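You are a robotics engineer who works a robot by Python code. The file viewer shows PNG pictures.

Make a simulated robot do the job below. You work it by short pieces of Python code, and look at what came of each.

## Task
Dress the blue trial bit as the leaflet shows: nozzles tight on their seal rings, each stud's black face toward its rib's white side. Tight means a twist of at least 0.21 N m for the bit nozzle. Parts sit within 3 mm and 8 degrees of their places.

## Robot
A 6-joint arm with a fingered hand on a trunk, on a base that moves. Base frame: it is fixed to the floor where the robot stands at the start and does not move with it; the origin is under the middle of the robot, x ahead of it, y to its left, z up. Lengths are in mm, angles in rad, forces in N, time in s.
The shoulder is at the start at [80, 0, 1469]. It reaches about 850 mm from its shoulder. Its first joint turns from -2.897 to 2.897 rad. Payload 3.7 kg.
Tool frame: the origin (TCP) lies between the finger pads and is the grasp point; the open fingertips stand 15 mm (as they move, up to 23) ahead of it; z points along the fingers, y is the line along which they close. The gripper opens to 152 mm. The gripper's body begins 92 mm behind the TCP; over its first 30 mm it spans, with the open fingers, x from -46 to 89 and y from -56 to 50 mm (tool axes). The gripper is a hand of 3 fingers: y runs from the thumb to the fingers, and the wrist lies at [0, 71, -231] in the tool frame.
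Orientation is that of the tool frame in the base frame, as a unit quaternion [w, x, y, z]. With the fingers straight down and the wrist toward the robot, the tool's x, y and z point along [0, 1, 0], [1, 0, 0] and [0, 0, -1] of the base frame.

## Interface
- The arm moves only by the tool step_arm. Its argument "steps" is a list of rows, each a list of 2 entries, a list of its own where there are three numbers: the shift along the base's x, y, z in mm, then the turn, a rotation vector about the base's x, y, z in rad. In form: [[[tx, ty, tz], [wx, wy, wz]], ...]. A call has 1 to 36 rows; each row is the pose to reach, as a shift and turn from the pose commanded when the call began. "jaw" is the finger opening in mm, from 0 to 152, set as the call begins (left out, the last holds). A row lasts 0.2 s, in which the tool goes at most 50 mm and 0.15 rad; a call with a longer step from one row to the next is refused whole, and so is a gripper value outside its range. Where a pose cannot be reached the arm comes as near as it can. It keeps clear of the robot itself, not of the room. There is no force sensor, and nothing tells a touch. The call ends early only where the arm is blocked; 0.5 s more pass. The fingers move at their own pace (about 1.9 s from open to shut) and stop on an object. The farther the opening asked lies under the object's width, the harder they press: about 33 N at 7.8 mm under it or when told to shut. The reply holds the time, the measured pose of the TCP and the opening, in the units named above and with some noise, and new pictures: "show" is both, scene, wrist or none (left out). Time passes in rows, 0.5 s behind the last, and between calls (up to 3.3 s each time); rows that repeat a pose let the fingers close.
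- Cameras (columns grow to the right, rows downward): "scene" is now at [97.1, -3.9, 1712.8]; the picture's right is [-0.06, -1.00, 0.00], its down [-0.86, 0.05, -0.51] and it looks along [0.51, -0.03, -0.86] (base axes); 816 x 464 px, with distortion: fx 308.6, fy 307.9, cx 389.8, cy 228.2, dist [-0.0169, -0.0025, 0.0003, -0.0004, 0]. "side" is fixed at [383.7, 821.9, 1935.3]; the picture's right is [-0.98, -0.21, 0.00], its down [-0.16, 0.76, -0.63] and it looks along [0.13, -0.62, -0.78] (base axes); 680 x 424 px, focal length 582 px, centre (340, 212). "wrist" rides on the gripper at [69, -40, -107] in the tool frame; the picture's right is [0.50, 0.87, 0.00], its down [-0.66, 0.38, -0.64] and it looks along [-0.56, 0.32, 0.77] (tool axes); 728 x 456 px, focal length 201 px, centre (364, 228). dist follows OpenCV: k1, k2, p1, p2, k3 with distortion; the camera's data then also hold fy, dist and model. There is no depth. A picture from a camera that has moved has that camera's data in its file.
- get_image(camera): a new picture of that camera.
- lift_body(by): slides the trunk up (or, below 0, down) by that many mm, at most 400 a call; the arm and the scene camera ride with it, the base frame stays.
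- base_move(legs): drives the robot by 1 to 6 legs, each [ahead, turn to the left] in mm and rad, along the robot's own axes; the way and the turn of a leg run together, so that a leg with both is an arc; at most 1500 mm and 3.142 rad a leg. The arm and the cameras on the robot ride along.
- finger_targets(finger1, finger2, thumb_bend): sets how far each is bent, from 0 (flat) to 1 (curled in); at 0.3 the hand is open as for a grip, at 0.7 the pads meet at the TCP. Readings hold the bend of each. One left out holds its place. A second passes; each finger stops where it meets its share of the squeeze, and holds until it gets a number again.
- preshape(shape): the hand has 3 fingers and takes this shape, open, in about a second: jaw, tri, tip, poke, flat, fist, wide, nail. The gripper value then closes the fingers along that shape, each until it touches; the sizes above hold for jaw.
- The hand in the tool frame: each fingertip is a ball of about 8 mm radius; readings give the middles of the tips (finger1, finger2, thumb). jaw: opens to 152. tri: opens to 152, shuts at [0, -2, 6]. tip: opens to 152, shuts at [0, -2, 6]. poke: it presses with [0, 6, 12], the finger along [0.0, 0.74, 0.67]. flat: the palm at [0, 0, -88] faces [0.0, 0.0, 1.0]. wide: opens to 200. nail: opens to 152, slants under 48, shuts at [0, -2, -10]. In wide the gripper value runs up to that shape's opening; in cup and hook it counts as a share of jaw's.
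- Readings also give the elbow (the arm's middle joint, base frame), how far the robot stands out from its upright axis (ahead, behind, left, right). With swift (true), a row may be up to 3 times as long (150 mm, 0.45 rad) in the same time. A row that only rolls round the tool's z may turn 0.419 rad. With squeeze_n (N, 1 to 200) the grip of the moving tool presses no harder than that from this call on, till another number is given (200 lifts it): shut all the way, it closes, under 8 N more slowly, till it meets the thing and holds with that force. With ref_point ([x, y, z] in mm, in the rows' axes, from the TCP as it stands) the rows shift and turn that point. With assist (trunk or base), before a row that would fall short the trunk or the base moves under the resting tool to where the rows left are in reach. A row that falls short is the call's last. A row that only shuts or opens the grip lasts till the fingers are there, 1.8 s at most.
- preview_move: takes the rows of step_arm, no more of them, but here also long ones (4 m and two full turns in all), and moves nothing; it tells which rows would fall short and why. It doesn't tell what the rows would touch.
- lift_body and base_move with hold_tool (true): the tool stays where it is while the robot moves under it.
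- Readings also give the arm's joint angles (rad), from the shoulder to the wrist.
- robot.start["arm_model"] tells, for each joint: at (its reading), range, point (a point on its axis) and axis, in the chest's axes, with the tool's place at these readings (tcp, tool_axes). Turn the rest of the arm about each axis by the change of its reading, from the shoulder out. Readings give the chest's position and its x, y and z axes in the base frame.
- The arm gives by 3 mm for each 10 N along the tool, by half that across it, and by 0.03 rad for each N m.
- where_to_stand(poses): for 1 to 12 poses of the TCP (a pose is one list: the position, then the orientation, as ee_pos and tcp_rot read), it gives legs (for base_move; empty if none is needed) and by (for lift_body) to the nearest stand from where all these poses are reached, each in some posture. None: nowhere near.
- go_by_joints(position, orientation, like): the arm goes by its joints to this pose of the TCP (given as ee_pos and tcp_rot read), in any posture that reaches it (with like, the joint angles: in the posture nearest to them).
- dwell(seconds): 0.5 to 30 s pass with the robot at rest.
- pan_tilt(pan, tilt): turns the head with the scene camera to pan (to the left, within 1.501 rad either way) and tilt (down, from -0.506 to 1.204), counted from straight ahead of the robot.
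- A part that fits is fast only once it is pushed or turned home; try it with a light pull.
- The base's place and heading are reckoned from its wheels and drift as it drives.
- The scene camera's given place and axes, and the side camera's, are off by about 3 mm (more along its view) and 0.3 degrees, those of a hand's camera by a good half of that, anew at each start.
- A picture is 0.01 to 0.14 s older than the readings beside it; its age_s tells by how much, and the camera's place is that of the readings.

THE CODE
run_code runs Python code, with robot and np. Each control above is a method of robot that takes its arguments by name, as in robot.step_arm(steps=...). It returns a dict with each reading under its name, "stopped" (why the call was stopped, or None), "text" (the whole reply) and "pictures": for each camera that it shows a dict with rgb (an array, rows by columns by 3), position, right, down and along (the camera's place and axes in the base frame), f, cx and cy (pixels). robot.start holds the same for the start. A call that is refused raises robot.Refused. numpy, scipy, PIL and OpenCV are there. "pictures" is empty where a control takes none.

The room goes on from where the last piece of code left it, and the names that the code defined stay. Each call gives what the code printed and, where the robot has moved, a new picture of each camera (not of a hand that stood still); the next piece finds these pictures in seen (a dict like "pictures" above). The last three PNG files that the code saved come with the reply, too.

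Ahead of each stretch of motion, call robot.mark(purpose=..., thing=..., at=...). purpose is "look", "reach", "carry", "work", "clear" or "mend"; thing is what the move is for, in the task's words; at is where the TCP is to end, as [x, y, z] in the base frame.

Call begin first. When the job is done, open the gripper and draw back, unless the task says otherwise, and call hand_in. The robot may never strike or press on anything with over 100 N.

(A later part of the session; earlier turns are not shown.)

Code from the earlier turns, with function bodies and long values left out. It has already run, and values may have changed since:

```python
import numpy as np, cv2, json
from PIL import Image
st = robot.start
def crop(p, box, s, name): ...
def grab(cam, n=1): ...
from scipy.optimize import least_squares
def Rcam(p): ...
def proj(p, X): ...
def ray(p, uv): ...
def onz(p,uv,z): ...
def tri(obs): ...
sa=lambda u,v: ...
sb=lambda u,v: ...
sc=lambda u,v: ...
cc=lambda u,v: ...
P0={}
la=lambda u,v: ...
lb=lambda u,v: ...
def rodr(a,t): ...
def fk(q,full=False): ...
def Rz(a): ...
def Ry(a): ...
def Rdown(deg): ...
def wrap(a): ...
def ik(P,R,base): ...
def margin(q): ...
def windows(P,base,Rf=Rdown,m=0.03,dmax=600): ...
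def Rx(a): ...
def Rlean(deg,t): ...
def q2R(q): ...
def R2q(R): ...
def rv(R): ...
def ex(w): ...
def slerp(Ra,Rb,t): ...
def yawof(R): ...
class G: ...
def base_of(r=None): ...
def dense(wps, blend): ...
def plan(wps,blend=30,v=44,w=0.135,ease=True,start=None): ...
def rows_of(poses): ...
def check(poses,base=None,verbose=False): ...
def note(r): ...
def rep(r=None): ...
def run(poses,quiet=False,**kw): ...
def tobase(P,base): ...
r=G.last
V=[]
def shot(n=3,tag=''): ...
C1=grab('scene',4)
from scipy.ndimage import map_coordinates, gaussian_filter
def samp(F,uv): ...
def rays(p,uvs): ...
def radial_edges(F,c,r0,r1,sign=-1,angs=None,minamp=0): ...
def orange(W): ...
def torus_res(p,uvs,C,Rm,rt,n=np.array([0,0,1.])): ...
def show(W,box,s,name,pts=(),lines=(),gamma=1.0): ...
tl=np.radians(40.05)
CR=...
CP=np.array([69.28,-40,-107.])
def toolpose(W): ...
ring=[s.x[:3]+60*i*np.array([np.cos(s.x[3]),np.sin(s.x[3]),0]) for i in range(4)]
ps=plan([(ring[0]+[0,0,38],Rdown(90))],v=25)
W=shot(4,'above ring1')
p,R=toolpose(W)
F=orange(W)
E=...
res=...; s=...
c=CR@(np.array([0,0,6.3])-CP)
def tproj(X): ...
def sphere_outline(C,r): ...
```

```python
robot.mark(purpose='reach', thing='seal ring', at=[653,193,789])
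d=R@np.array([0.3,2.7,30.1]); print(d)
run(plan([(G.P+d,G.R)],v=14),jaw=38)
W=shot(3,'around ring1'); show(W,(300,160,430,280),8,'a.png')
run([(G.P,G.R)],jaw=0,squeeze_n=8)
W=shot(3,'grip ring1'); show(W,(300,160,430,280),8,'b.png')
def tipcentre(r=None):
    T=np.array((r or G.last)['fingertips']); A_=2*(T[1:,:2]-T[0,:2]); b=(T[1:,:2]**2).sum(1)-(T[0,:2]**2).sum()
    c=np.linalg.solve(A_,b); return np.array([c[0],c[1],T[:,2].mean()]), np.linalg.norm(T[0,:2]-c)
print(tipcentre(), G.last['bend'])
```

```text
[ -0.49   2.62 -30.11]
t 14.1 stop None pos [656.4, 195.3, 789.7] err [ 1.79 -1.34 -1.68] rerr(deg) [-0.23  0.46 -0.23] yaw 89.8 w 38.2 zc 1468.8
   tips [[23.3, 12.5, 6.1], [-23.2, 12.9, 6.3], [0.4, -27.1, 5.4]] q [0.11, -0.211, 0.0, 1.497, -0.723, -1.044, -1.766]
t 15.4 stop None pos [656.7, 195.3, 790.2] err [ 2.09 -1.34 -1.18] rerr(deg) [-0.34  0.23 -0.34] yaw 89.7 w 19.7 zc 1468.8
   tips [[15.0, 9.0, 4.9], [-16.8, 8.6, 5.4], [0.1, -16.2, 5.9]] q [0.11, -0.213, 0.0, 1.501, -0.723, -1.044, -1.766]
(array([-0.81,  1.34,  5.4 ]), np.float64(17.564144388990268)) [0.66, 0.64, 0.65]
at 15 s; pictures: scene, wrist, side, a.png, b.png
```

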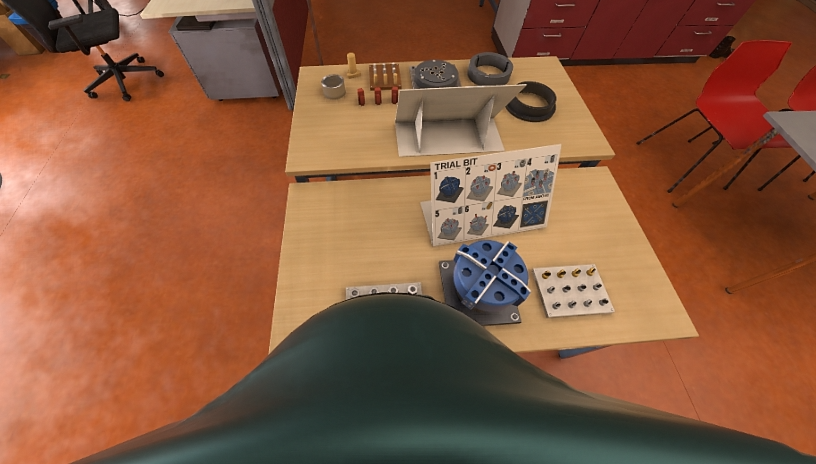

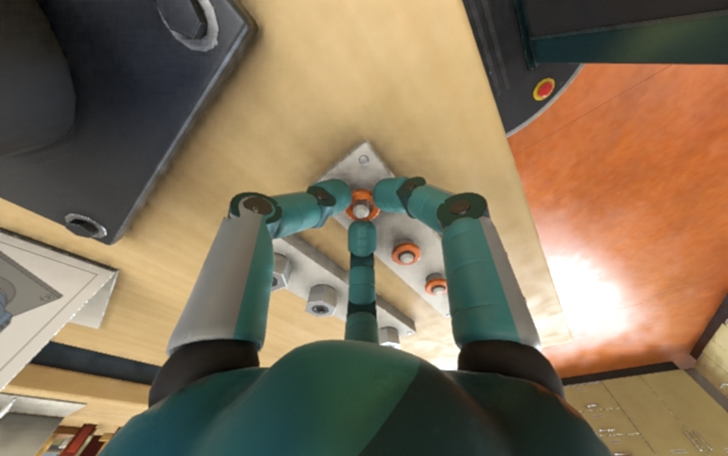

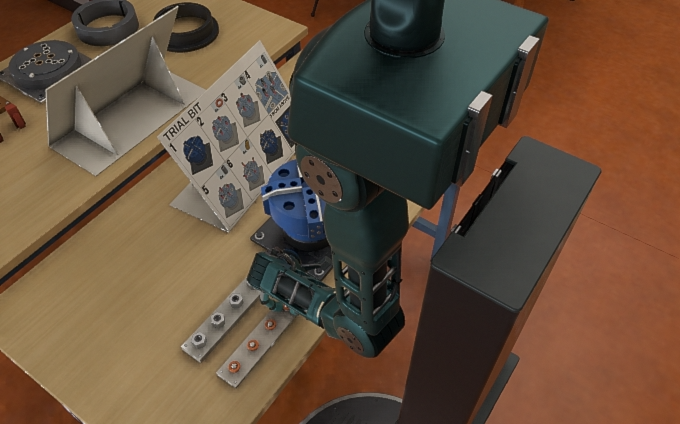

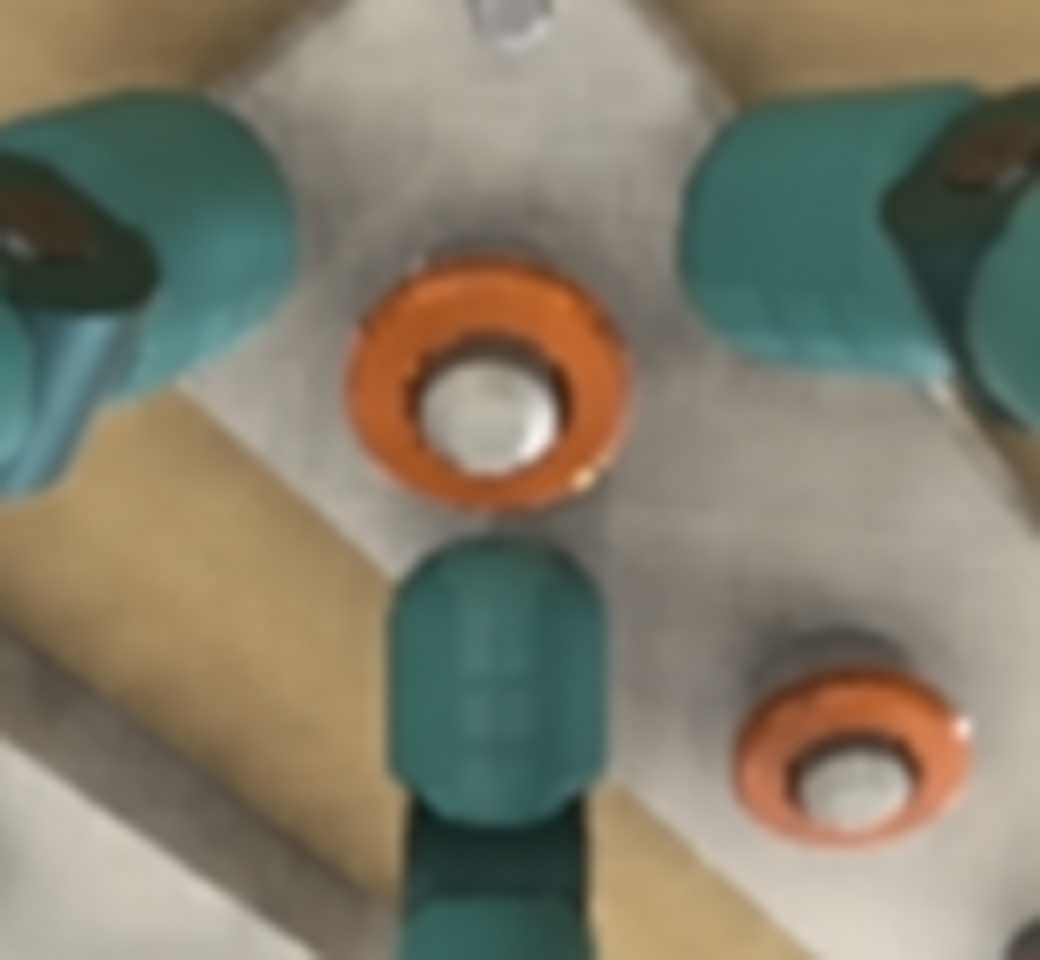

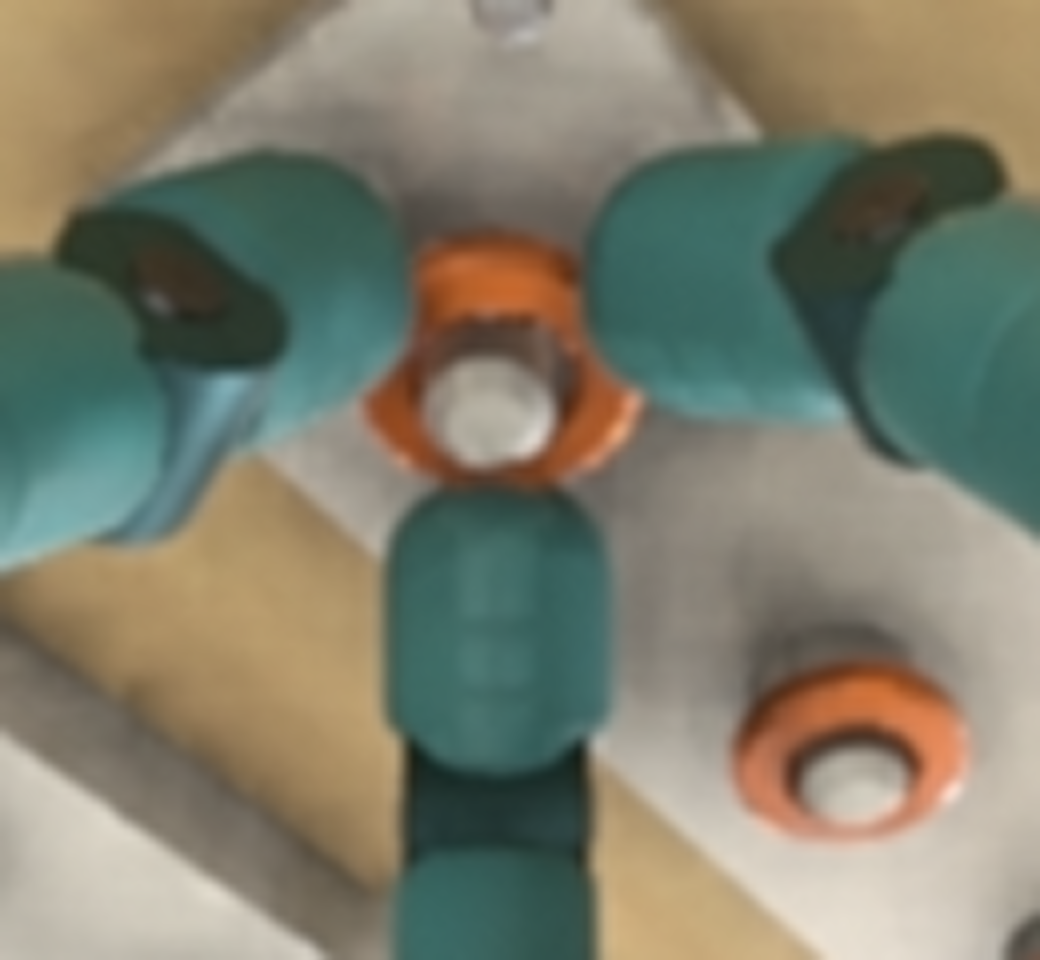

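```python
Wst=dict(st['pictures']['wrist']); Wst['f32']=Wst['rgb'].astype(np.float32); Wst['rd']=st
def teal(W):
    f=W['f32']; return (f[...,1]+f[...,2])/2-f[...,0]
views=[Wst,V[0],V[2],V[3]]
tiles=[]
for Wv in views:
    row=[]
    for k,t in enumerate(Wv['rd']['fingertips']):
        c=tproj(t)[0]; b=(int(c[0])-30,int(c[1])-33,int(c[0])+30,int(c[1])+27)
        row.append(show(Wv,b,6,None,lines=[tproj(sphere_outline(t,8))],gamma=0.8))
    tiles.append(np.hstack(row))
Image.fromarray(np.vstack(tiles)).save('a.png')
```

```text
at 15 s; pictures: a.png
```

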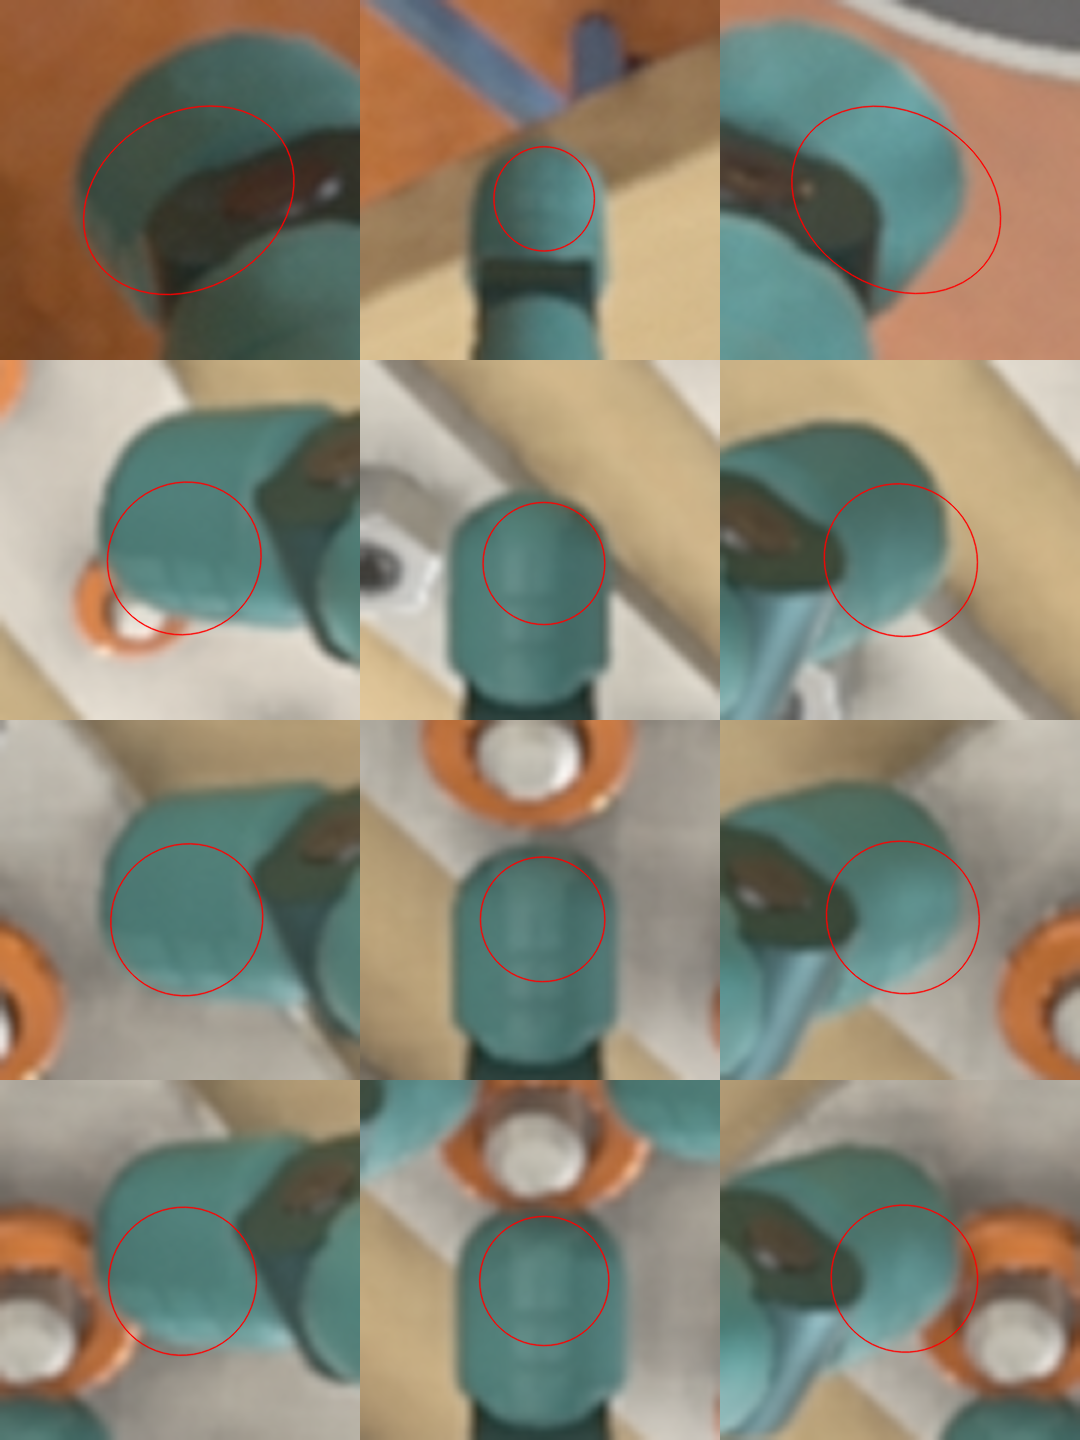

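```python
for Wv in V:
    p,R=toolpose(Wv); L=Wv['rd']; pf,Rf=fk(np.array(L['joint angles'])); bb=(403,394,-0.3855,1468.5)
    pf=Rz(bb[2])@pf+[bb[0],bb[1],bb[3]]; Rf=Rz(bb[2])@Rf
    print(Wv['tag'],'cam',p,'read',L['ee_pos'],'fk',pf,'cmd',Wv['cmd'][0],'| rot cam-cmd',np.degrees(rv(R@Wv['cmd'][1].T)),'fk-cmd',np.degrees(rv(Rf@Wv['cmd'][1].T)))
t=[show(V[0],(330,105,410,185),6,None),show(V[1],(325,125,405,205),6,None)]
t2=[show(V[2],(325,135,405,215),6,None),show(V[2],(385,230,465,310),6,None)]
Image.fromarray(np.vstack([np.hstack(t),np.hstack(t2)])).save('a.png')
show(V[2],(380,228,460,308),13,'b.png')
show(V[2],(255,235,425,355),7,'c.png')
```

```text
hover ring1 cam [658.12 190.7  880.34] read [659.0, 188.6, 880.1] fk [658.45 190.35 879.94] cmd [659.  188.6 880.1] | rot cam-cmd [-0.27  0.22 -0.09] fk-cmd [-0.3   0.22 -0.01]
above ring1 cam [656.24 192.8  819.53] read [656.7, 192.9, 820.5] fk [655.34 193.47 820.  ] cmd [655.1  194.03 821.49] | rot cam-cmd [-0.16  0.38 -0.24] fk-cmd [-0.2   0.4  -0.17]
around ring1 cam [655.94 195.85 789.14] read [656.4, 195.3, 789.7] fk [654.93 195.16 789.98] cmd [654.61 196.64 791.38] | rot cam-cmd [-0.23  0.33 -0.25] fk-cmd [-0.25  0.37 -0.24]
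grip ring1 cam [656.3  195.83 789.63] read [656.7, 195.3, 790.2] fk [654.92 195.17 790.6 ] cmd [654.61 196.64 791.38] | rot cam-cmd [-0.25  0.24 -0.25] fk-cmd [-0.31  0.26 -0.24]
at 15 s; pictures: a.png, b.png, c.png
```

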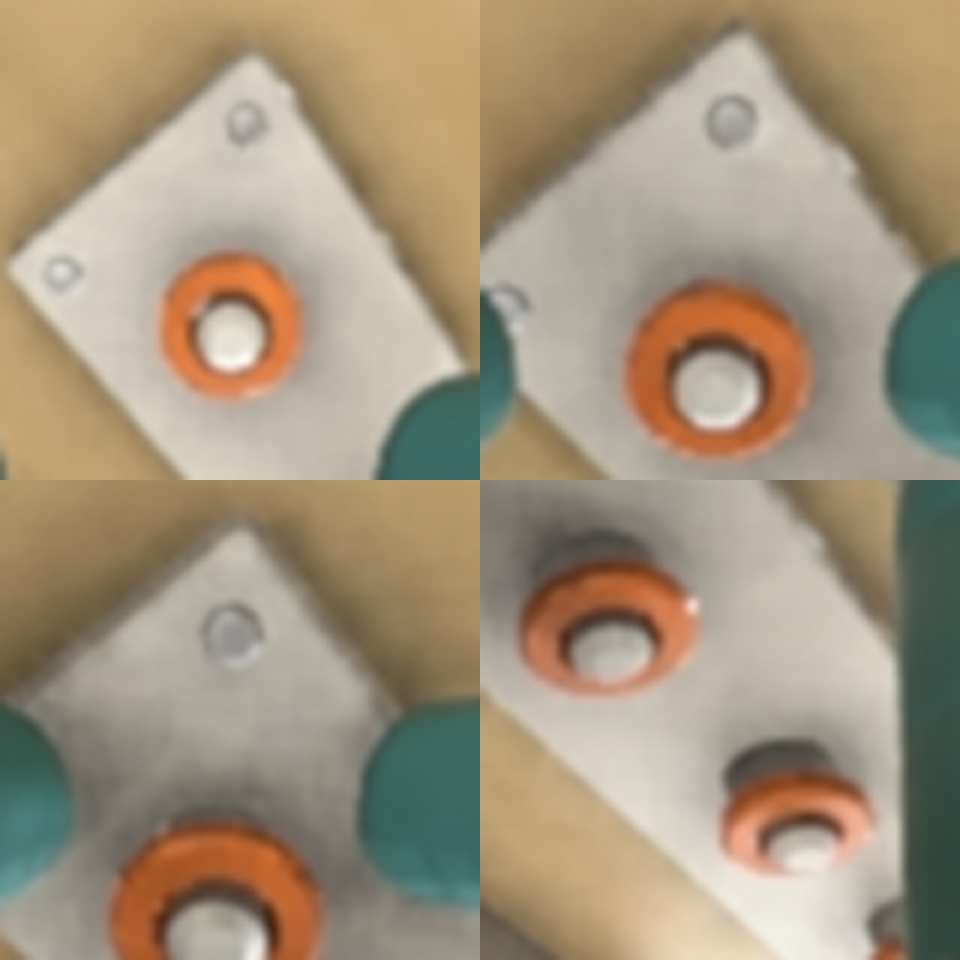

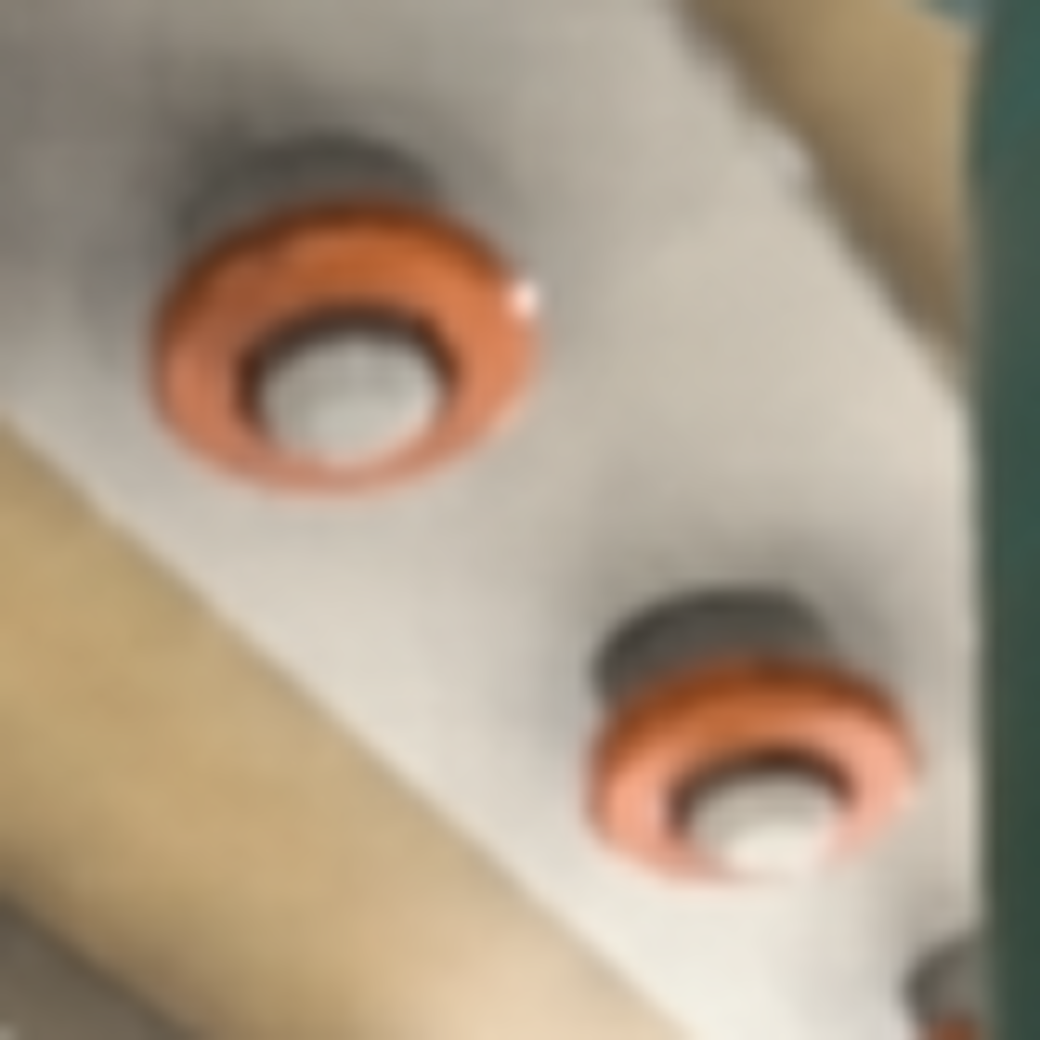

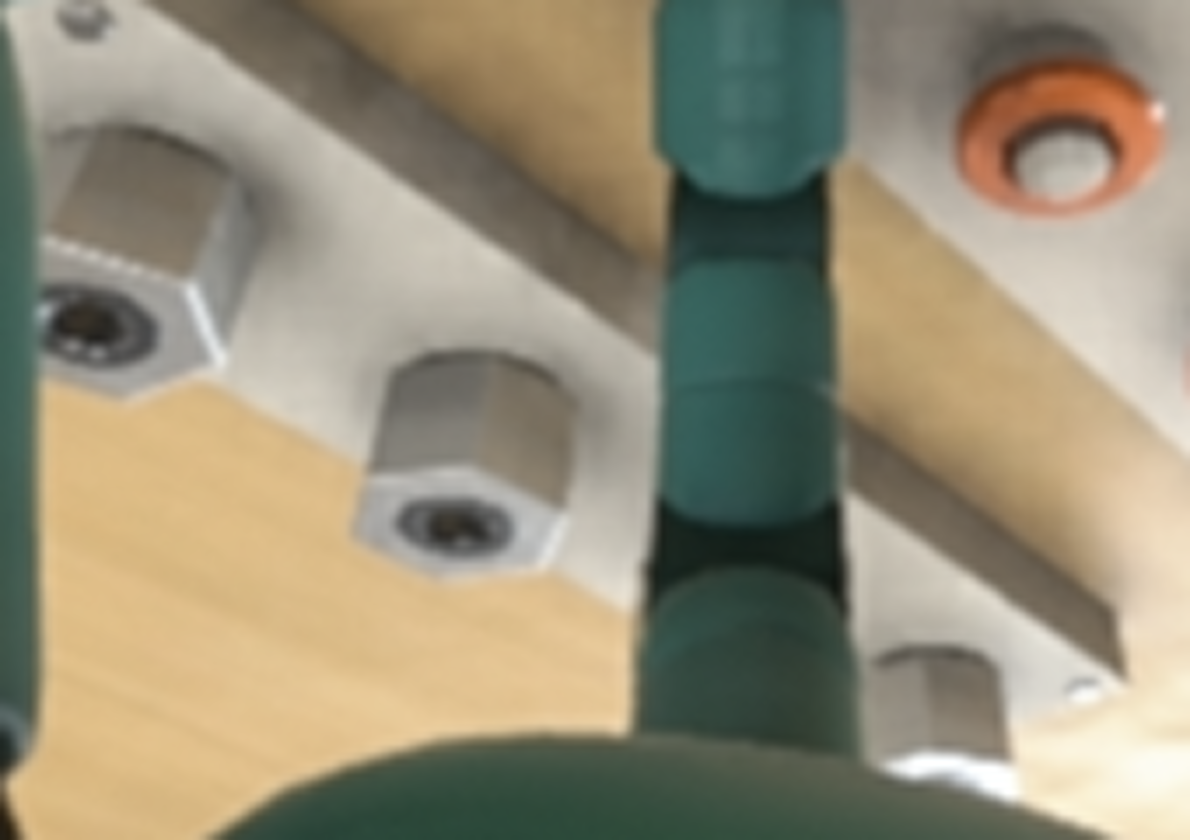

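```python
robot.mark(purpose='mend', thing='seal ring', at=[656,196,786])
d=G.R@np.array([-1.8,1.4,4.0])
run([(G.P,G.R),(G.P+d/2,G.R),(G.P+d,G.R)],jaw=32)
W=shot(3,'around ring1 b'); show(W,(320,170,410,250),10,'a.png')
run([(G.P,G.R)],jaw=0,squeeze_n=8)
W=shot(3,'grip ring1 b'); show(W,(320,170,410,250),10,'b.png')
print(tipcentre(), G.last['bend'])
```

```text
t 17.2 stop None pos [655.2, 196.8, 786.0] err [-1.21 -1.24 -1.38] rerr(deg) [-0.34  0.23 -0.34] yaw 89.7 w 31.2 zc 1468.8
   tips [[20.7, 11.9, 6.9], [-20.6, 11.7, 6.3], [0.0, -24.0, 6.3]] q [0.099, -0.206, 0.0, 1.477, -0.73, -1.038, -1.745]
t 18.4 stop None pos [655.2, 196.8, 786.0] err [-1.21 -1.24 -1.38] rerr(deg) [-0.34  0.23 -0.34] yaw 89.7 w 20.6 zc 1468.8
   tips [[14.7, 7.8, 5.1], [-15.7, 9.0, 6.7], [0.4, -18.7, 6.2]] q [0.099, -0.206, 0.0, 1.477, -0.73, -1.038, -1.745]
(array([-0.87, -0.91,  6.  ]), np.float64(17.83731048735135)) [0.65, 0.65, 0.64]
at 18 s; pictures: scene, wrist, side, a.png, b.png
```

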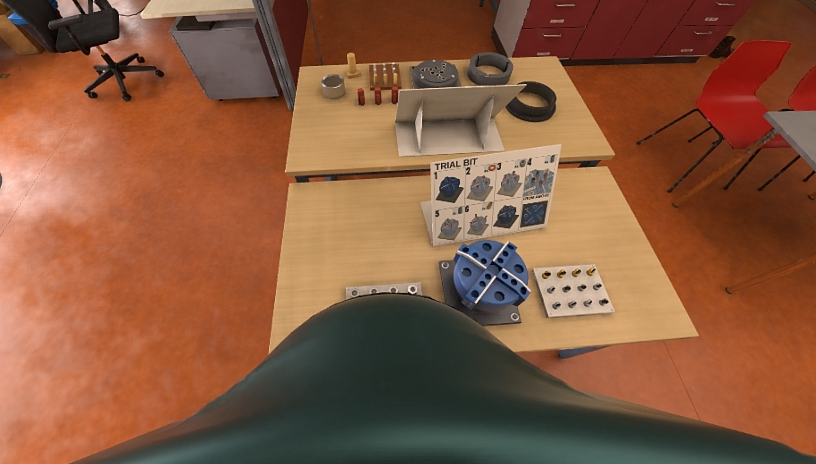

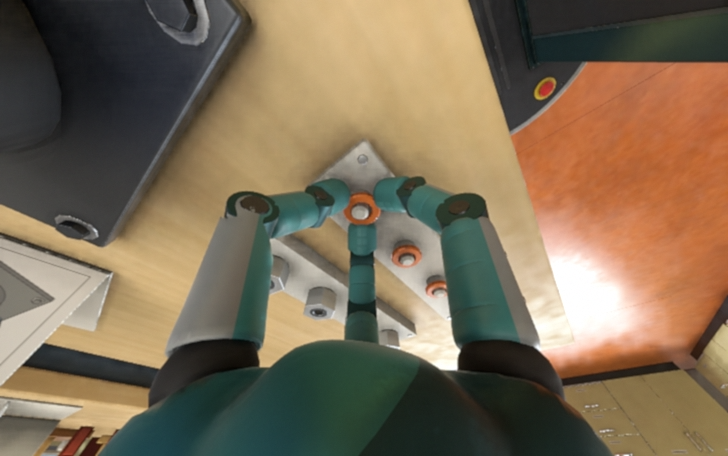

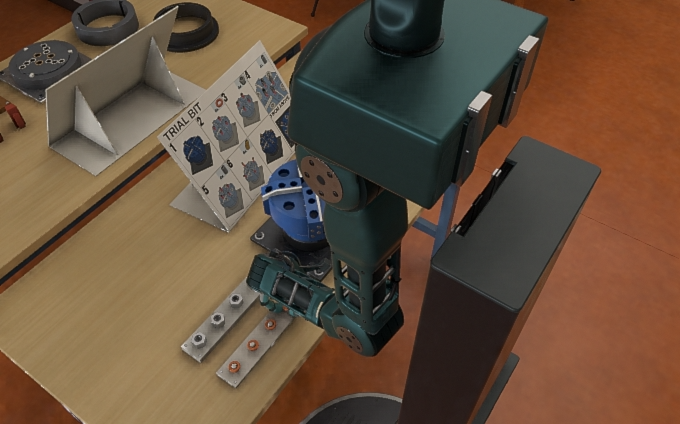

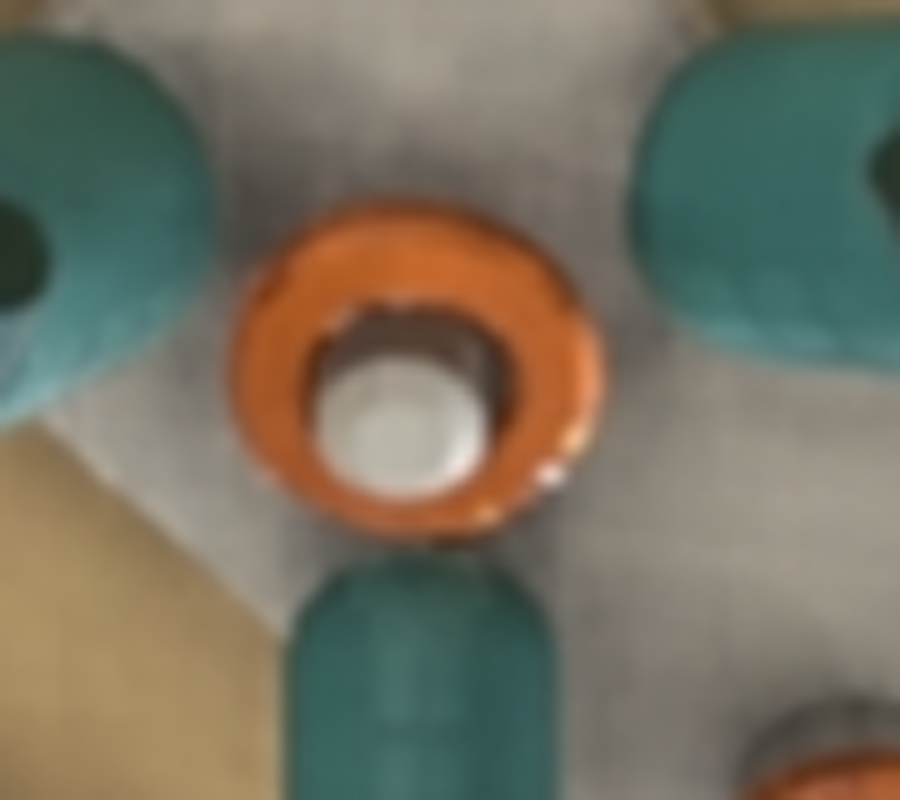

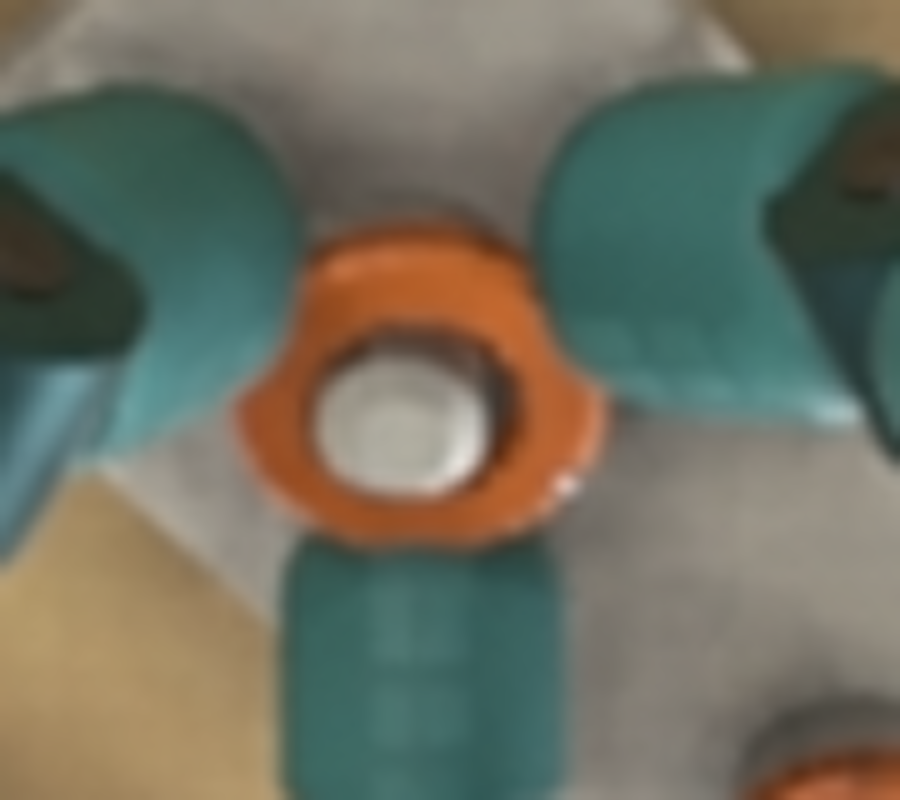

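```python
OFF=np.array([-4.3,3.5,4.5])
def T0to1(P): return np.array([659.5,196.3,777.2])+Rz(np.radians(0.95))@(np.array(P)-P0['ring1'])
b0=T0to1(P0['bore -x+y']); print(b0, proj(C1,[T0to1(P0[k]) for k in P0 if 'bore' in k]))
robot.mark(purpose='carry', thing='seal ring', at=[float(b0[0]),float(b0[1]),950])
P=G.P.copy()
ps=plan([(P+[0,0,14],G.R,8),(np.array([P[0],P[1]-10,1000]),Rdown(85)),(np.array([b0[0],b0[1],1000]),Rdown(75))],blend=[0,50,0])
print(len(ps),check(ps))
run(ps)
W=shot(4,'over bore0')
show(W,(200,40,560,330),3.4,'a.png',gamma=0.8)
```

```text
[596.66  -4.23 935.29] [[484.93 248.47]
 [517.02 270.44]
 [497.2  297.86]
 [464.52 273.64]]
12 0.3106005989676559
t 21.3 stop None pos [598.3, -5.7, 999.8] err [ 1.64 -1.47 -0.2 ] rerr(deg) [-0.28  0.5   0.3 ] yaw 75.3 w 21.1 zc 1468.5
   tips [[14.7, 7.8, 5.1], [-15.7, 9.0, 6.7], [0.4, -18.7, 6.2]] q [0.754, 0.145, 0.0, 1.922, -0.428, -1.499, -2.55]
at 21 s; pictures: scene, wrist, side, a.png
```

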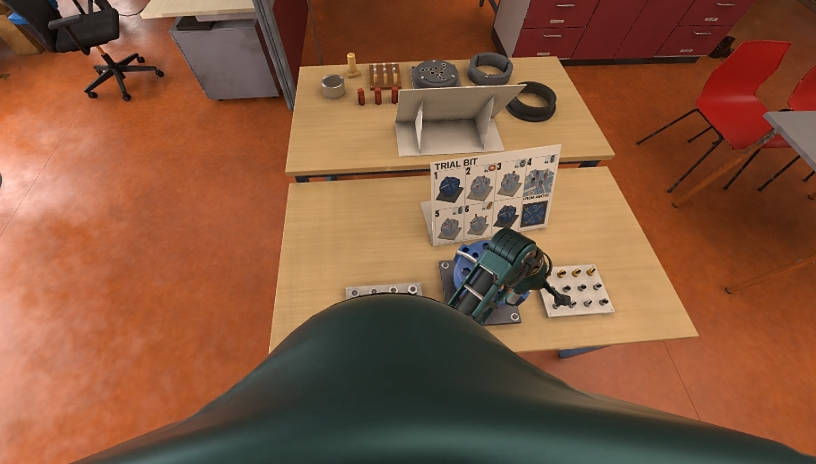

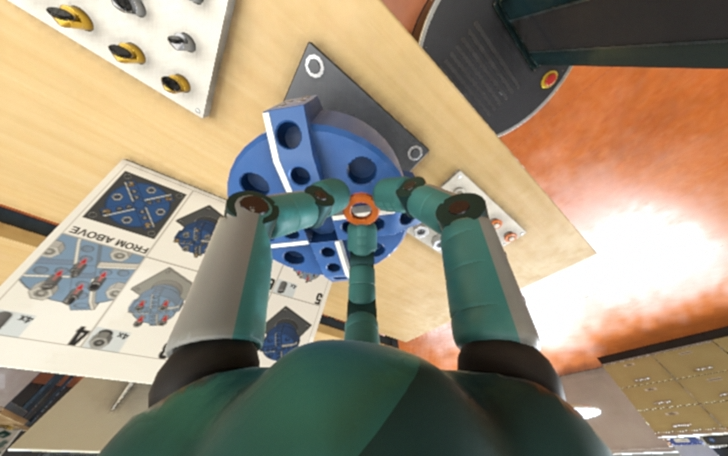

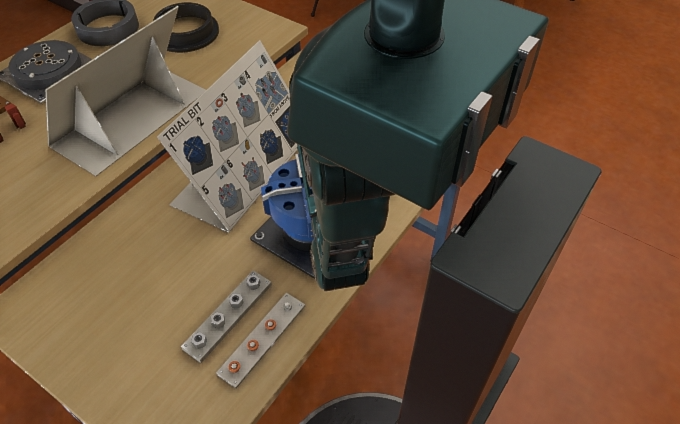

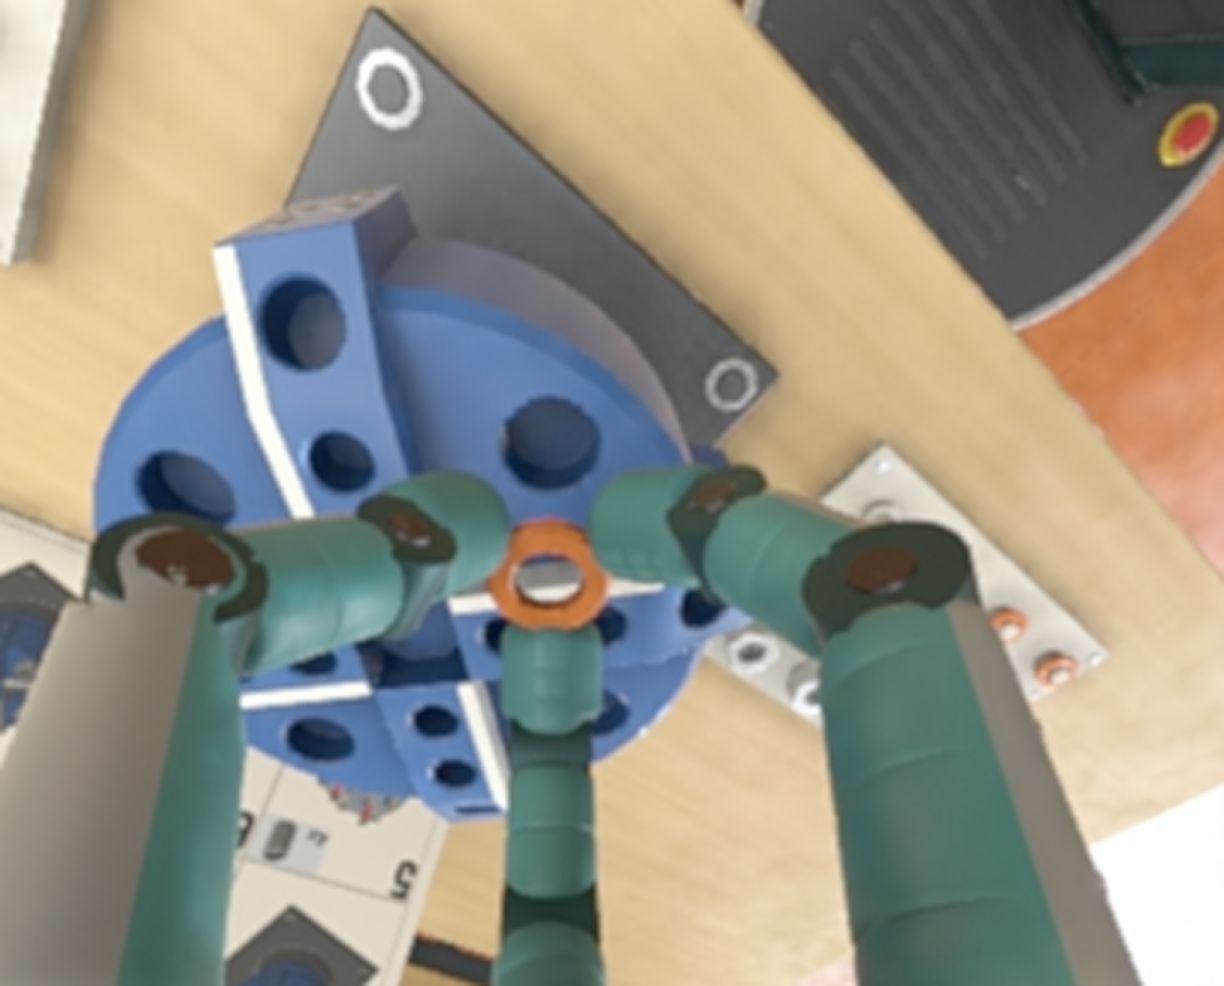

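```python
def rectify(W,O,ex_,ey_,w,h,s,name=None,gamma=1):
    xs,ys=np.meshgrid(np.arange(int(w*s))/s,np.arange(int(h*s))/s)
    X=np.array(O)+xs.reshape(-1,1)*np.array(ex_)+ys.reshape(-1,1)*np.array(ey_)
    uv=proj(W,X).reshape(xs.shape+(2,)).astype(np.float32)-0.5
    a=cv2.remap(W['f32'],uv[...,0],uv[...,1],cv2.INTER_CUBIC); a=(255*np.clip(a/255,0,1)**gamma).astype(np.uint8)
    if name: Image.fromarray(a).save(name)
    return a
TL,TR,BR=[T0to1(x) for x in ([992.3,-35.6,1023],[870.7,-432,1026],[728.9,-392.9,768])]
e1=(TR-TL)/np.linalg.norm(TR-TL); e2=(BR-TR)/np.linalg.norm(BR-TR)
rectify(W,TL+e1*200-e2*10,e1,e2,230,320,4,'a.png')
show(W,(20,0,230,120),6,'b.png')
```

```text
at 21 s; pictures: a.png, b.png
```

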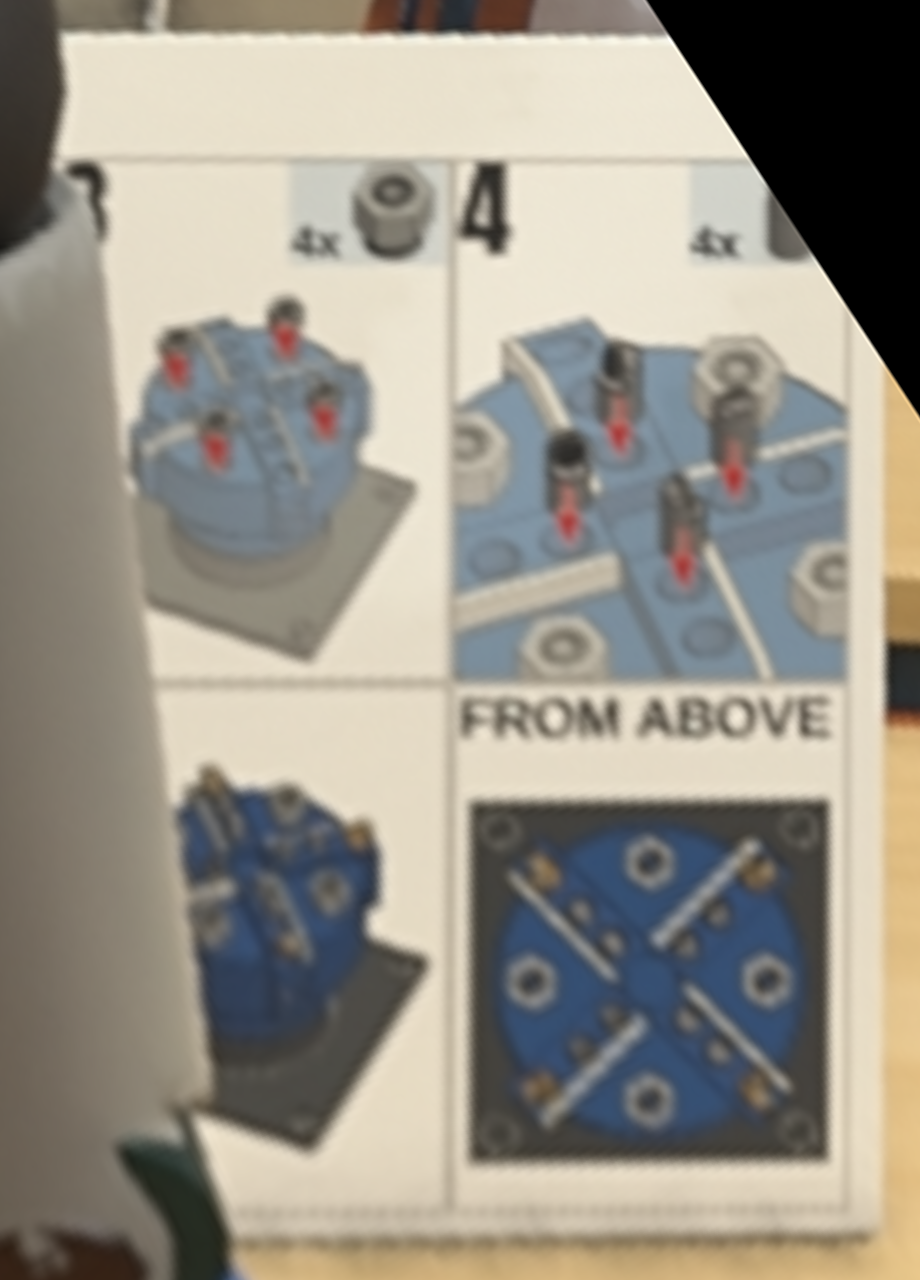

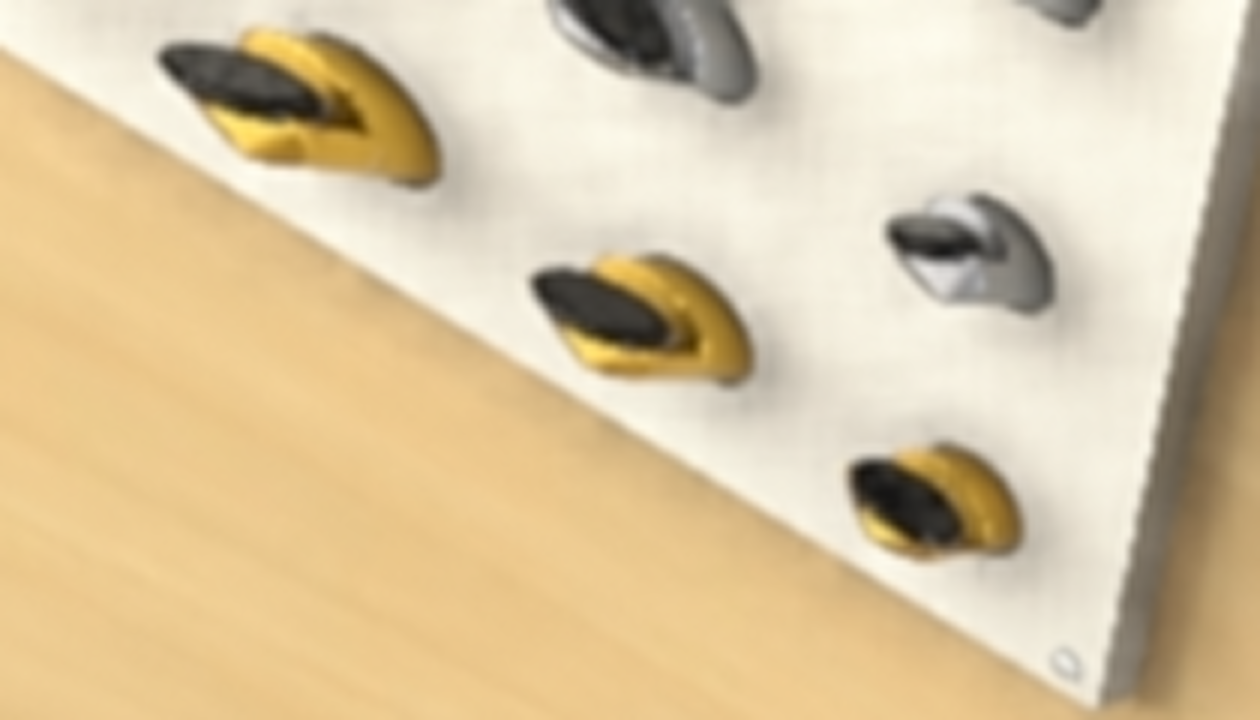

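```python
def cam(W):
    p,R=toolpose(W); c={k:W[k] for k in ('right','down','along','f','cx','cy')}; c['position']=np.array(W['position'])+R@OFF
    c['f32']=W['f32']; return c
def circ(C,n,r,a):
    n=np.array(n,float); e1=np.cross(n,[0.0,1,0.013]); e1/=np.linalg.norm(e1); e2=np.cross(n,e1)
    return np.array(C)+r*(np.cos(a)[:,None]*e1+np.sin(a)[:,None]*e2)
# geometry: rb, Rb, r1, r2, hrib, Rp, r3, h3, tilt, Rg
GEO=np.array([72,13,33,60,15,8.3,92.5,7,np.radians(25),10.3])
def holes(pose,g=None):
    g=GEO if g is None else g; c=np.array(pose[:3]); out={}; Z=np.array([0,0,1.])
    for k in range(4):
        a=pose[3]+k*np.pi/2; e=np.array([np.cos(a),np.sin(a),0]); b=np.array([np.cos(a+np.pi/4),np.sin(a+np.pi/4),0])
        out['b%d'%k]=(c+g[0]*b,Z,g[1]); out['i%d'%k]=(c+g[2]*e+g[4]*Z,Z,g[5]); out['m%d'%k]=(c+g[3]*e+g[4]*Z,Z,g[5])
        out['g%d'%k]=(c+g[6]*e+g[7]*Z,np.cos(g[8])*Z+np.sin(g[8])*e,g[9])
    return out
def blueok(W):
    f=W['f32']; m=((f[...,2]>f[...,1]*1.12+2)&(f[...,2]>f[...,0]*1.25+2)).astype(np.uint8)
    return m.astype(np.float32)
def hole_edges(c,H,search=4,skip=()):
    F=gaussian_filter(c['f32'][...,2],0.4); M=blueok(c); out={}
    a=np.radians(np.arange(0,360,8))
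    for k,(C,n,r) in H.items():
        if k in skip: continue
        v=c['position']-C
        if v@n/np.linalg.norm(v)<0.4 or (C-c['position'])@np.array(c['along'])<30: continue
        u0=proj(c,circ(C,n,r,a)); ta=proj(c,circ(C,n,r,a+0.01))-u0; nn=np.stack([ta[:,1],-ta[:,0]],1); nn/=np.linalg.norm(nn,axis=1,keepdims=True)
        if np.mean(((u0-u0.mean(0))*nn).sum(1))<0: nn=-nn
        pts=[]; ss=np.arange(-search,search+0.01,0.1)
        for u,d in zip(u0,nn):
            if not(6<u[0]<722 and 6<u[1]<450): continue
            q=u+ss[:,None]*d; g=samp(F,q+0.7*d)-samp(F,q-0.7*d); i=np.argmax(g)
            if g[i]<10 or i<3 or i>len(ss)-4: continue
            m=(g>0.6*g[i])&(abs(ss-ss[i])<1.3); e=u+d*np.sum(ss[m]*g[m])/np.sum(g[m])
            if samp(M,e+np.array([-2,-1,0,1,2,2.8])[:,None]*d).min()<0.9: continue
            pts.append(e)
        if len(pts)>=6: out[k]=np.array(pts)
    return out
def circ_res(c,uv,C,n,r):
    d=rays(c,uv); t=((C-c['position'])@n)/(d@n); X=c['position']+t[:,None]*d; rho=X-C; L=np.linalg.norm(rho,axis=1)
    Xc=C+rho/L[:,None]*r; tang=np.cross(n,rho/L[:,None]); u0=proj(c,Xc); ta=proj(c,Xc+0.05*tang)-u0; ta/=np.linalg.norm(ta,axis=1,keepdims=True)
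    e=uv-u0; return np.sign(L-r)*abs(e[:,0]*ta[:,1]-e[:,1]*ta[:,0])
def fit_bit(c,pose,skip=(),free=(),searches=(6,3,2),verbose=True,fixz=False):
    pose=np.array(pose,float); g=GEO.copy(); free=list(free); z0=pose[2]
    for se in searches:
        E=hole_edges(c,holes(pose,g),se,skip)
        def res(x):
            gg=g.copy(); gg[free]=x[4:]; H=holes(x[:4],gg)
            return np.concatenate([circ_res(c,E[k],*H[k]) for k in E]+[[(x[2]-z0)*(30 if fixz else 0.01)]])
        s=least_squares(res,np.r_[pose,g[free]],loss='soft_l1',f_scale=0.25); pose=s.x[:4]; g[free]=s.x[4:]
    if verbose: print('bit',pose[:3],'ang %.2f'%np.degrees(pose[3]),'rms %.2f'%np.sqrt(np.mean(s.fun**2)),{k:len(v) for k,v in E.items()})
    return pose,g,E
def draw_holes(c,pose,g=None):
    a=np.radians(np.arange(0,361,6)); return [proj(c,circ(C,n,r,a)) for k,(C,n,r) in holes(pose,g).items()]
c=cam(W)
BIT=np.r_[T0to1([645.2,-38.6,935.2]),np.radians(23.25)]
pose,g,E=fit_bit(c,BIT)
pose,g,E=fit_bit(c,pose,free=[1,2,3,4,5,6,7,8,9],searches=(3,2,2)); print(g,np.degrees(g[8]))
show(c,(220,90,430,290),6,'a.png',pts=[np.vstack(list(E.values()))],lines=draw_holes(c,pose,g),gamma=0.8)
```

```text
bit [665.48 -31.67 929.05] ang 23.32 rms 0.70 {'b0': 20, 'i0': 40, 'm0': 39, 'b1': 45, 'i1': 10, 'm1': 17, 'g1': 21, 'b2': 30, 'm2': 45, 'g2': 26, 'b3': 45, 'i3': 15}
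bit [664.2  -31.36 930.99] ang 23.33 rms 0.44 {'b0': 21, 'i0': 41, 'm0': 40, 'b1': 45, 'i1': 12, 'm1': 16, 'g1': 22, 'b2': 30, 'm2': 45, 'g2': 39, 'b3': 45, 'i3': 17}
[72.   12.65 31.65 59.82 14.44  7.79 90.27  7.03  0.5   9.98] 28.858492144641197
at 21 s; pictures: a.png
```

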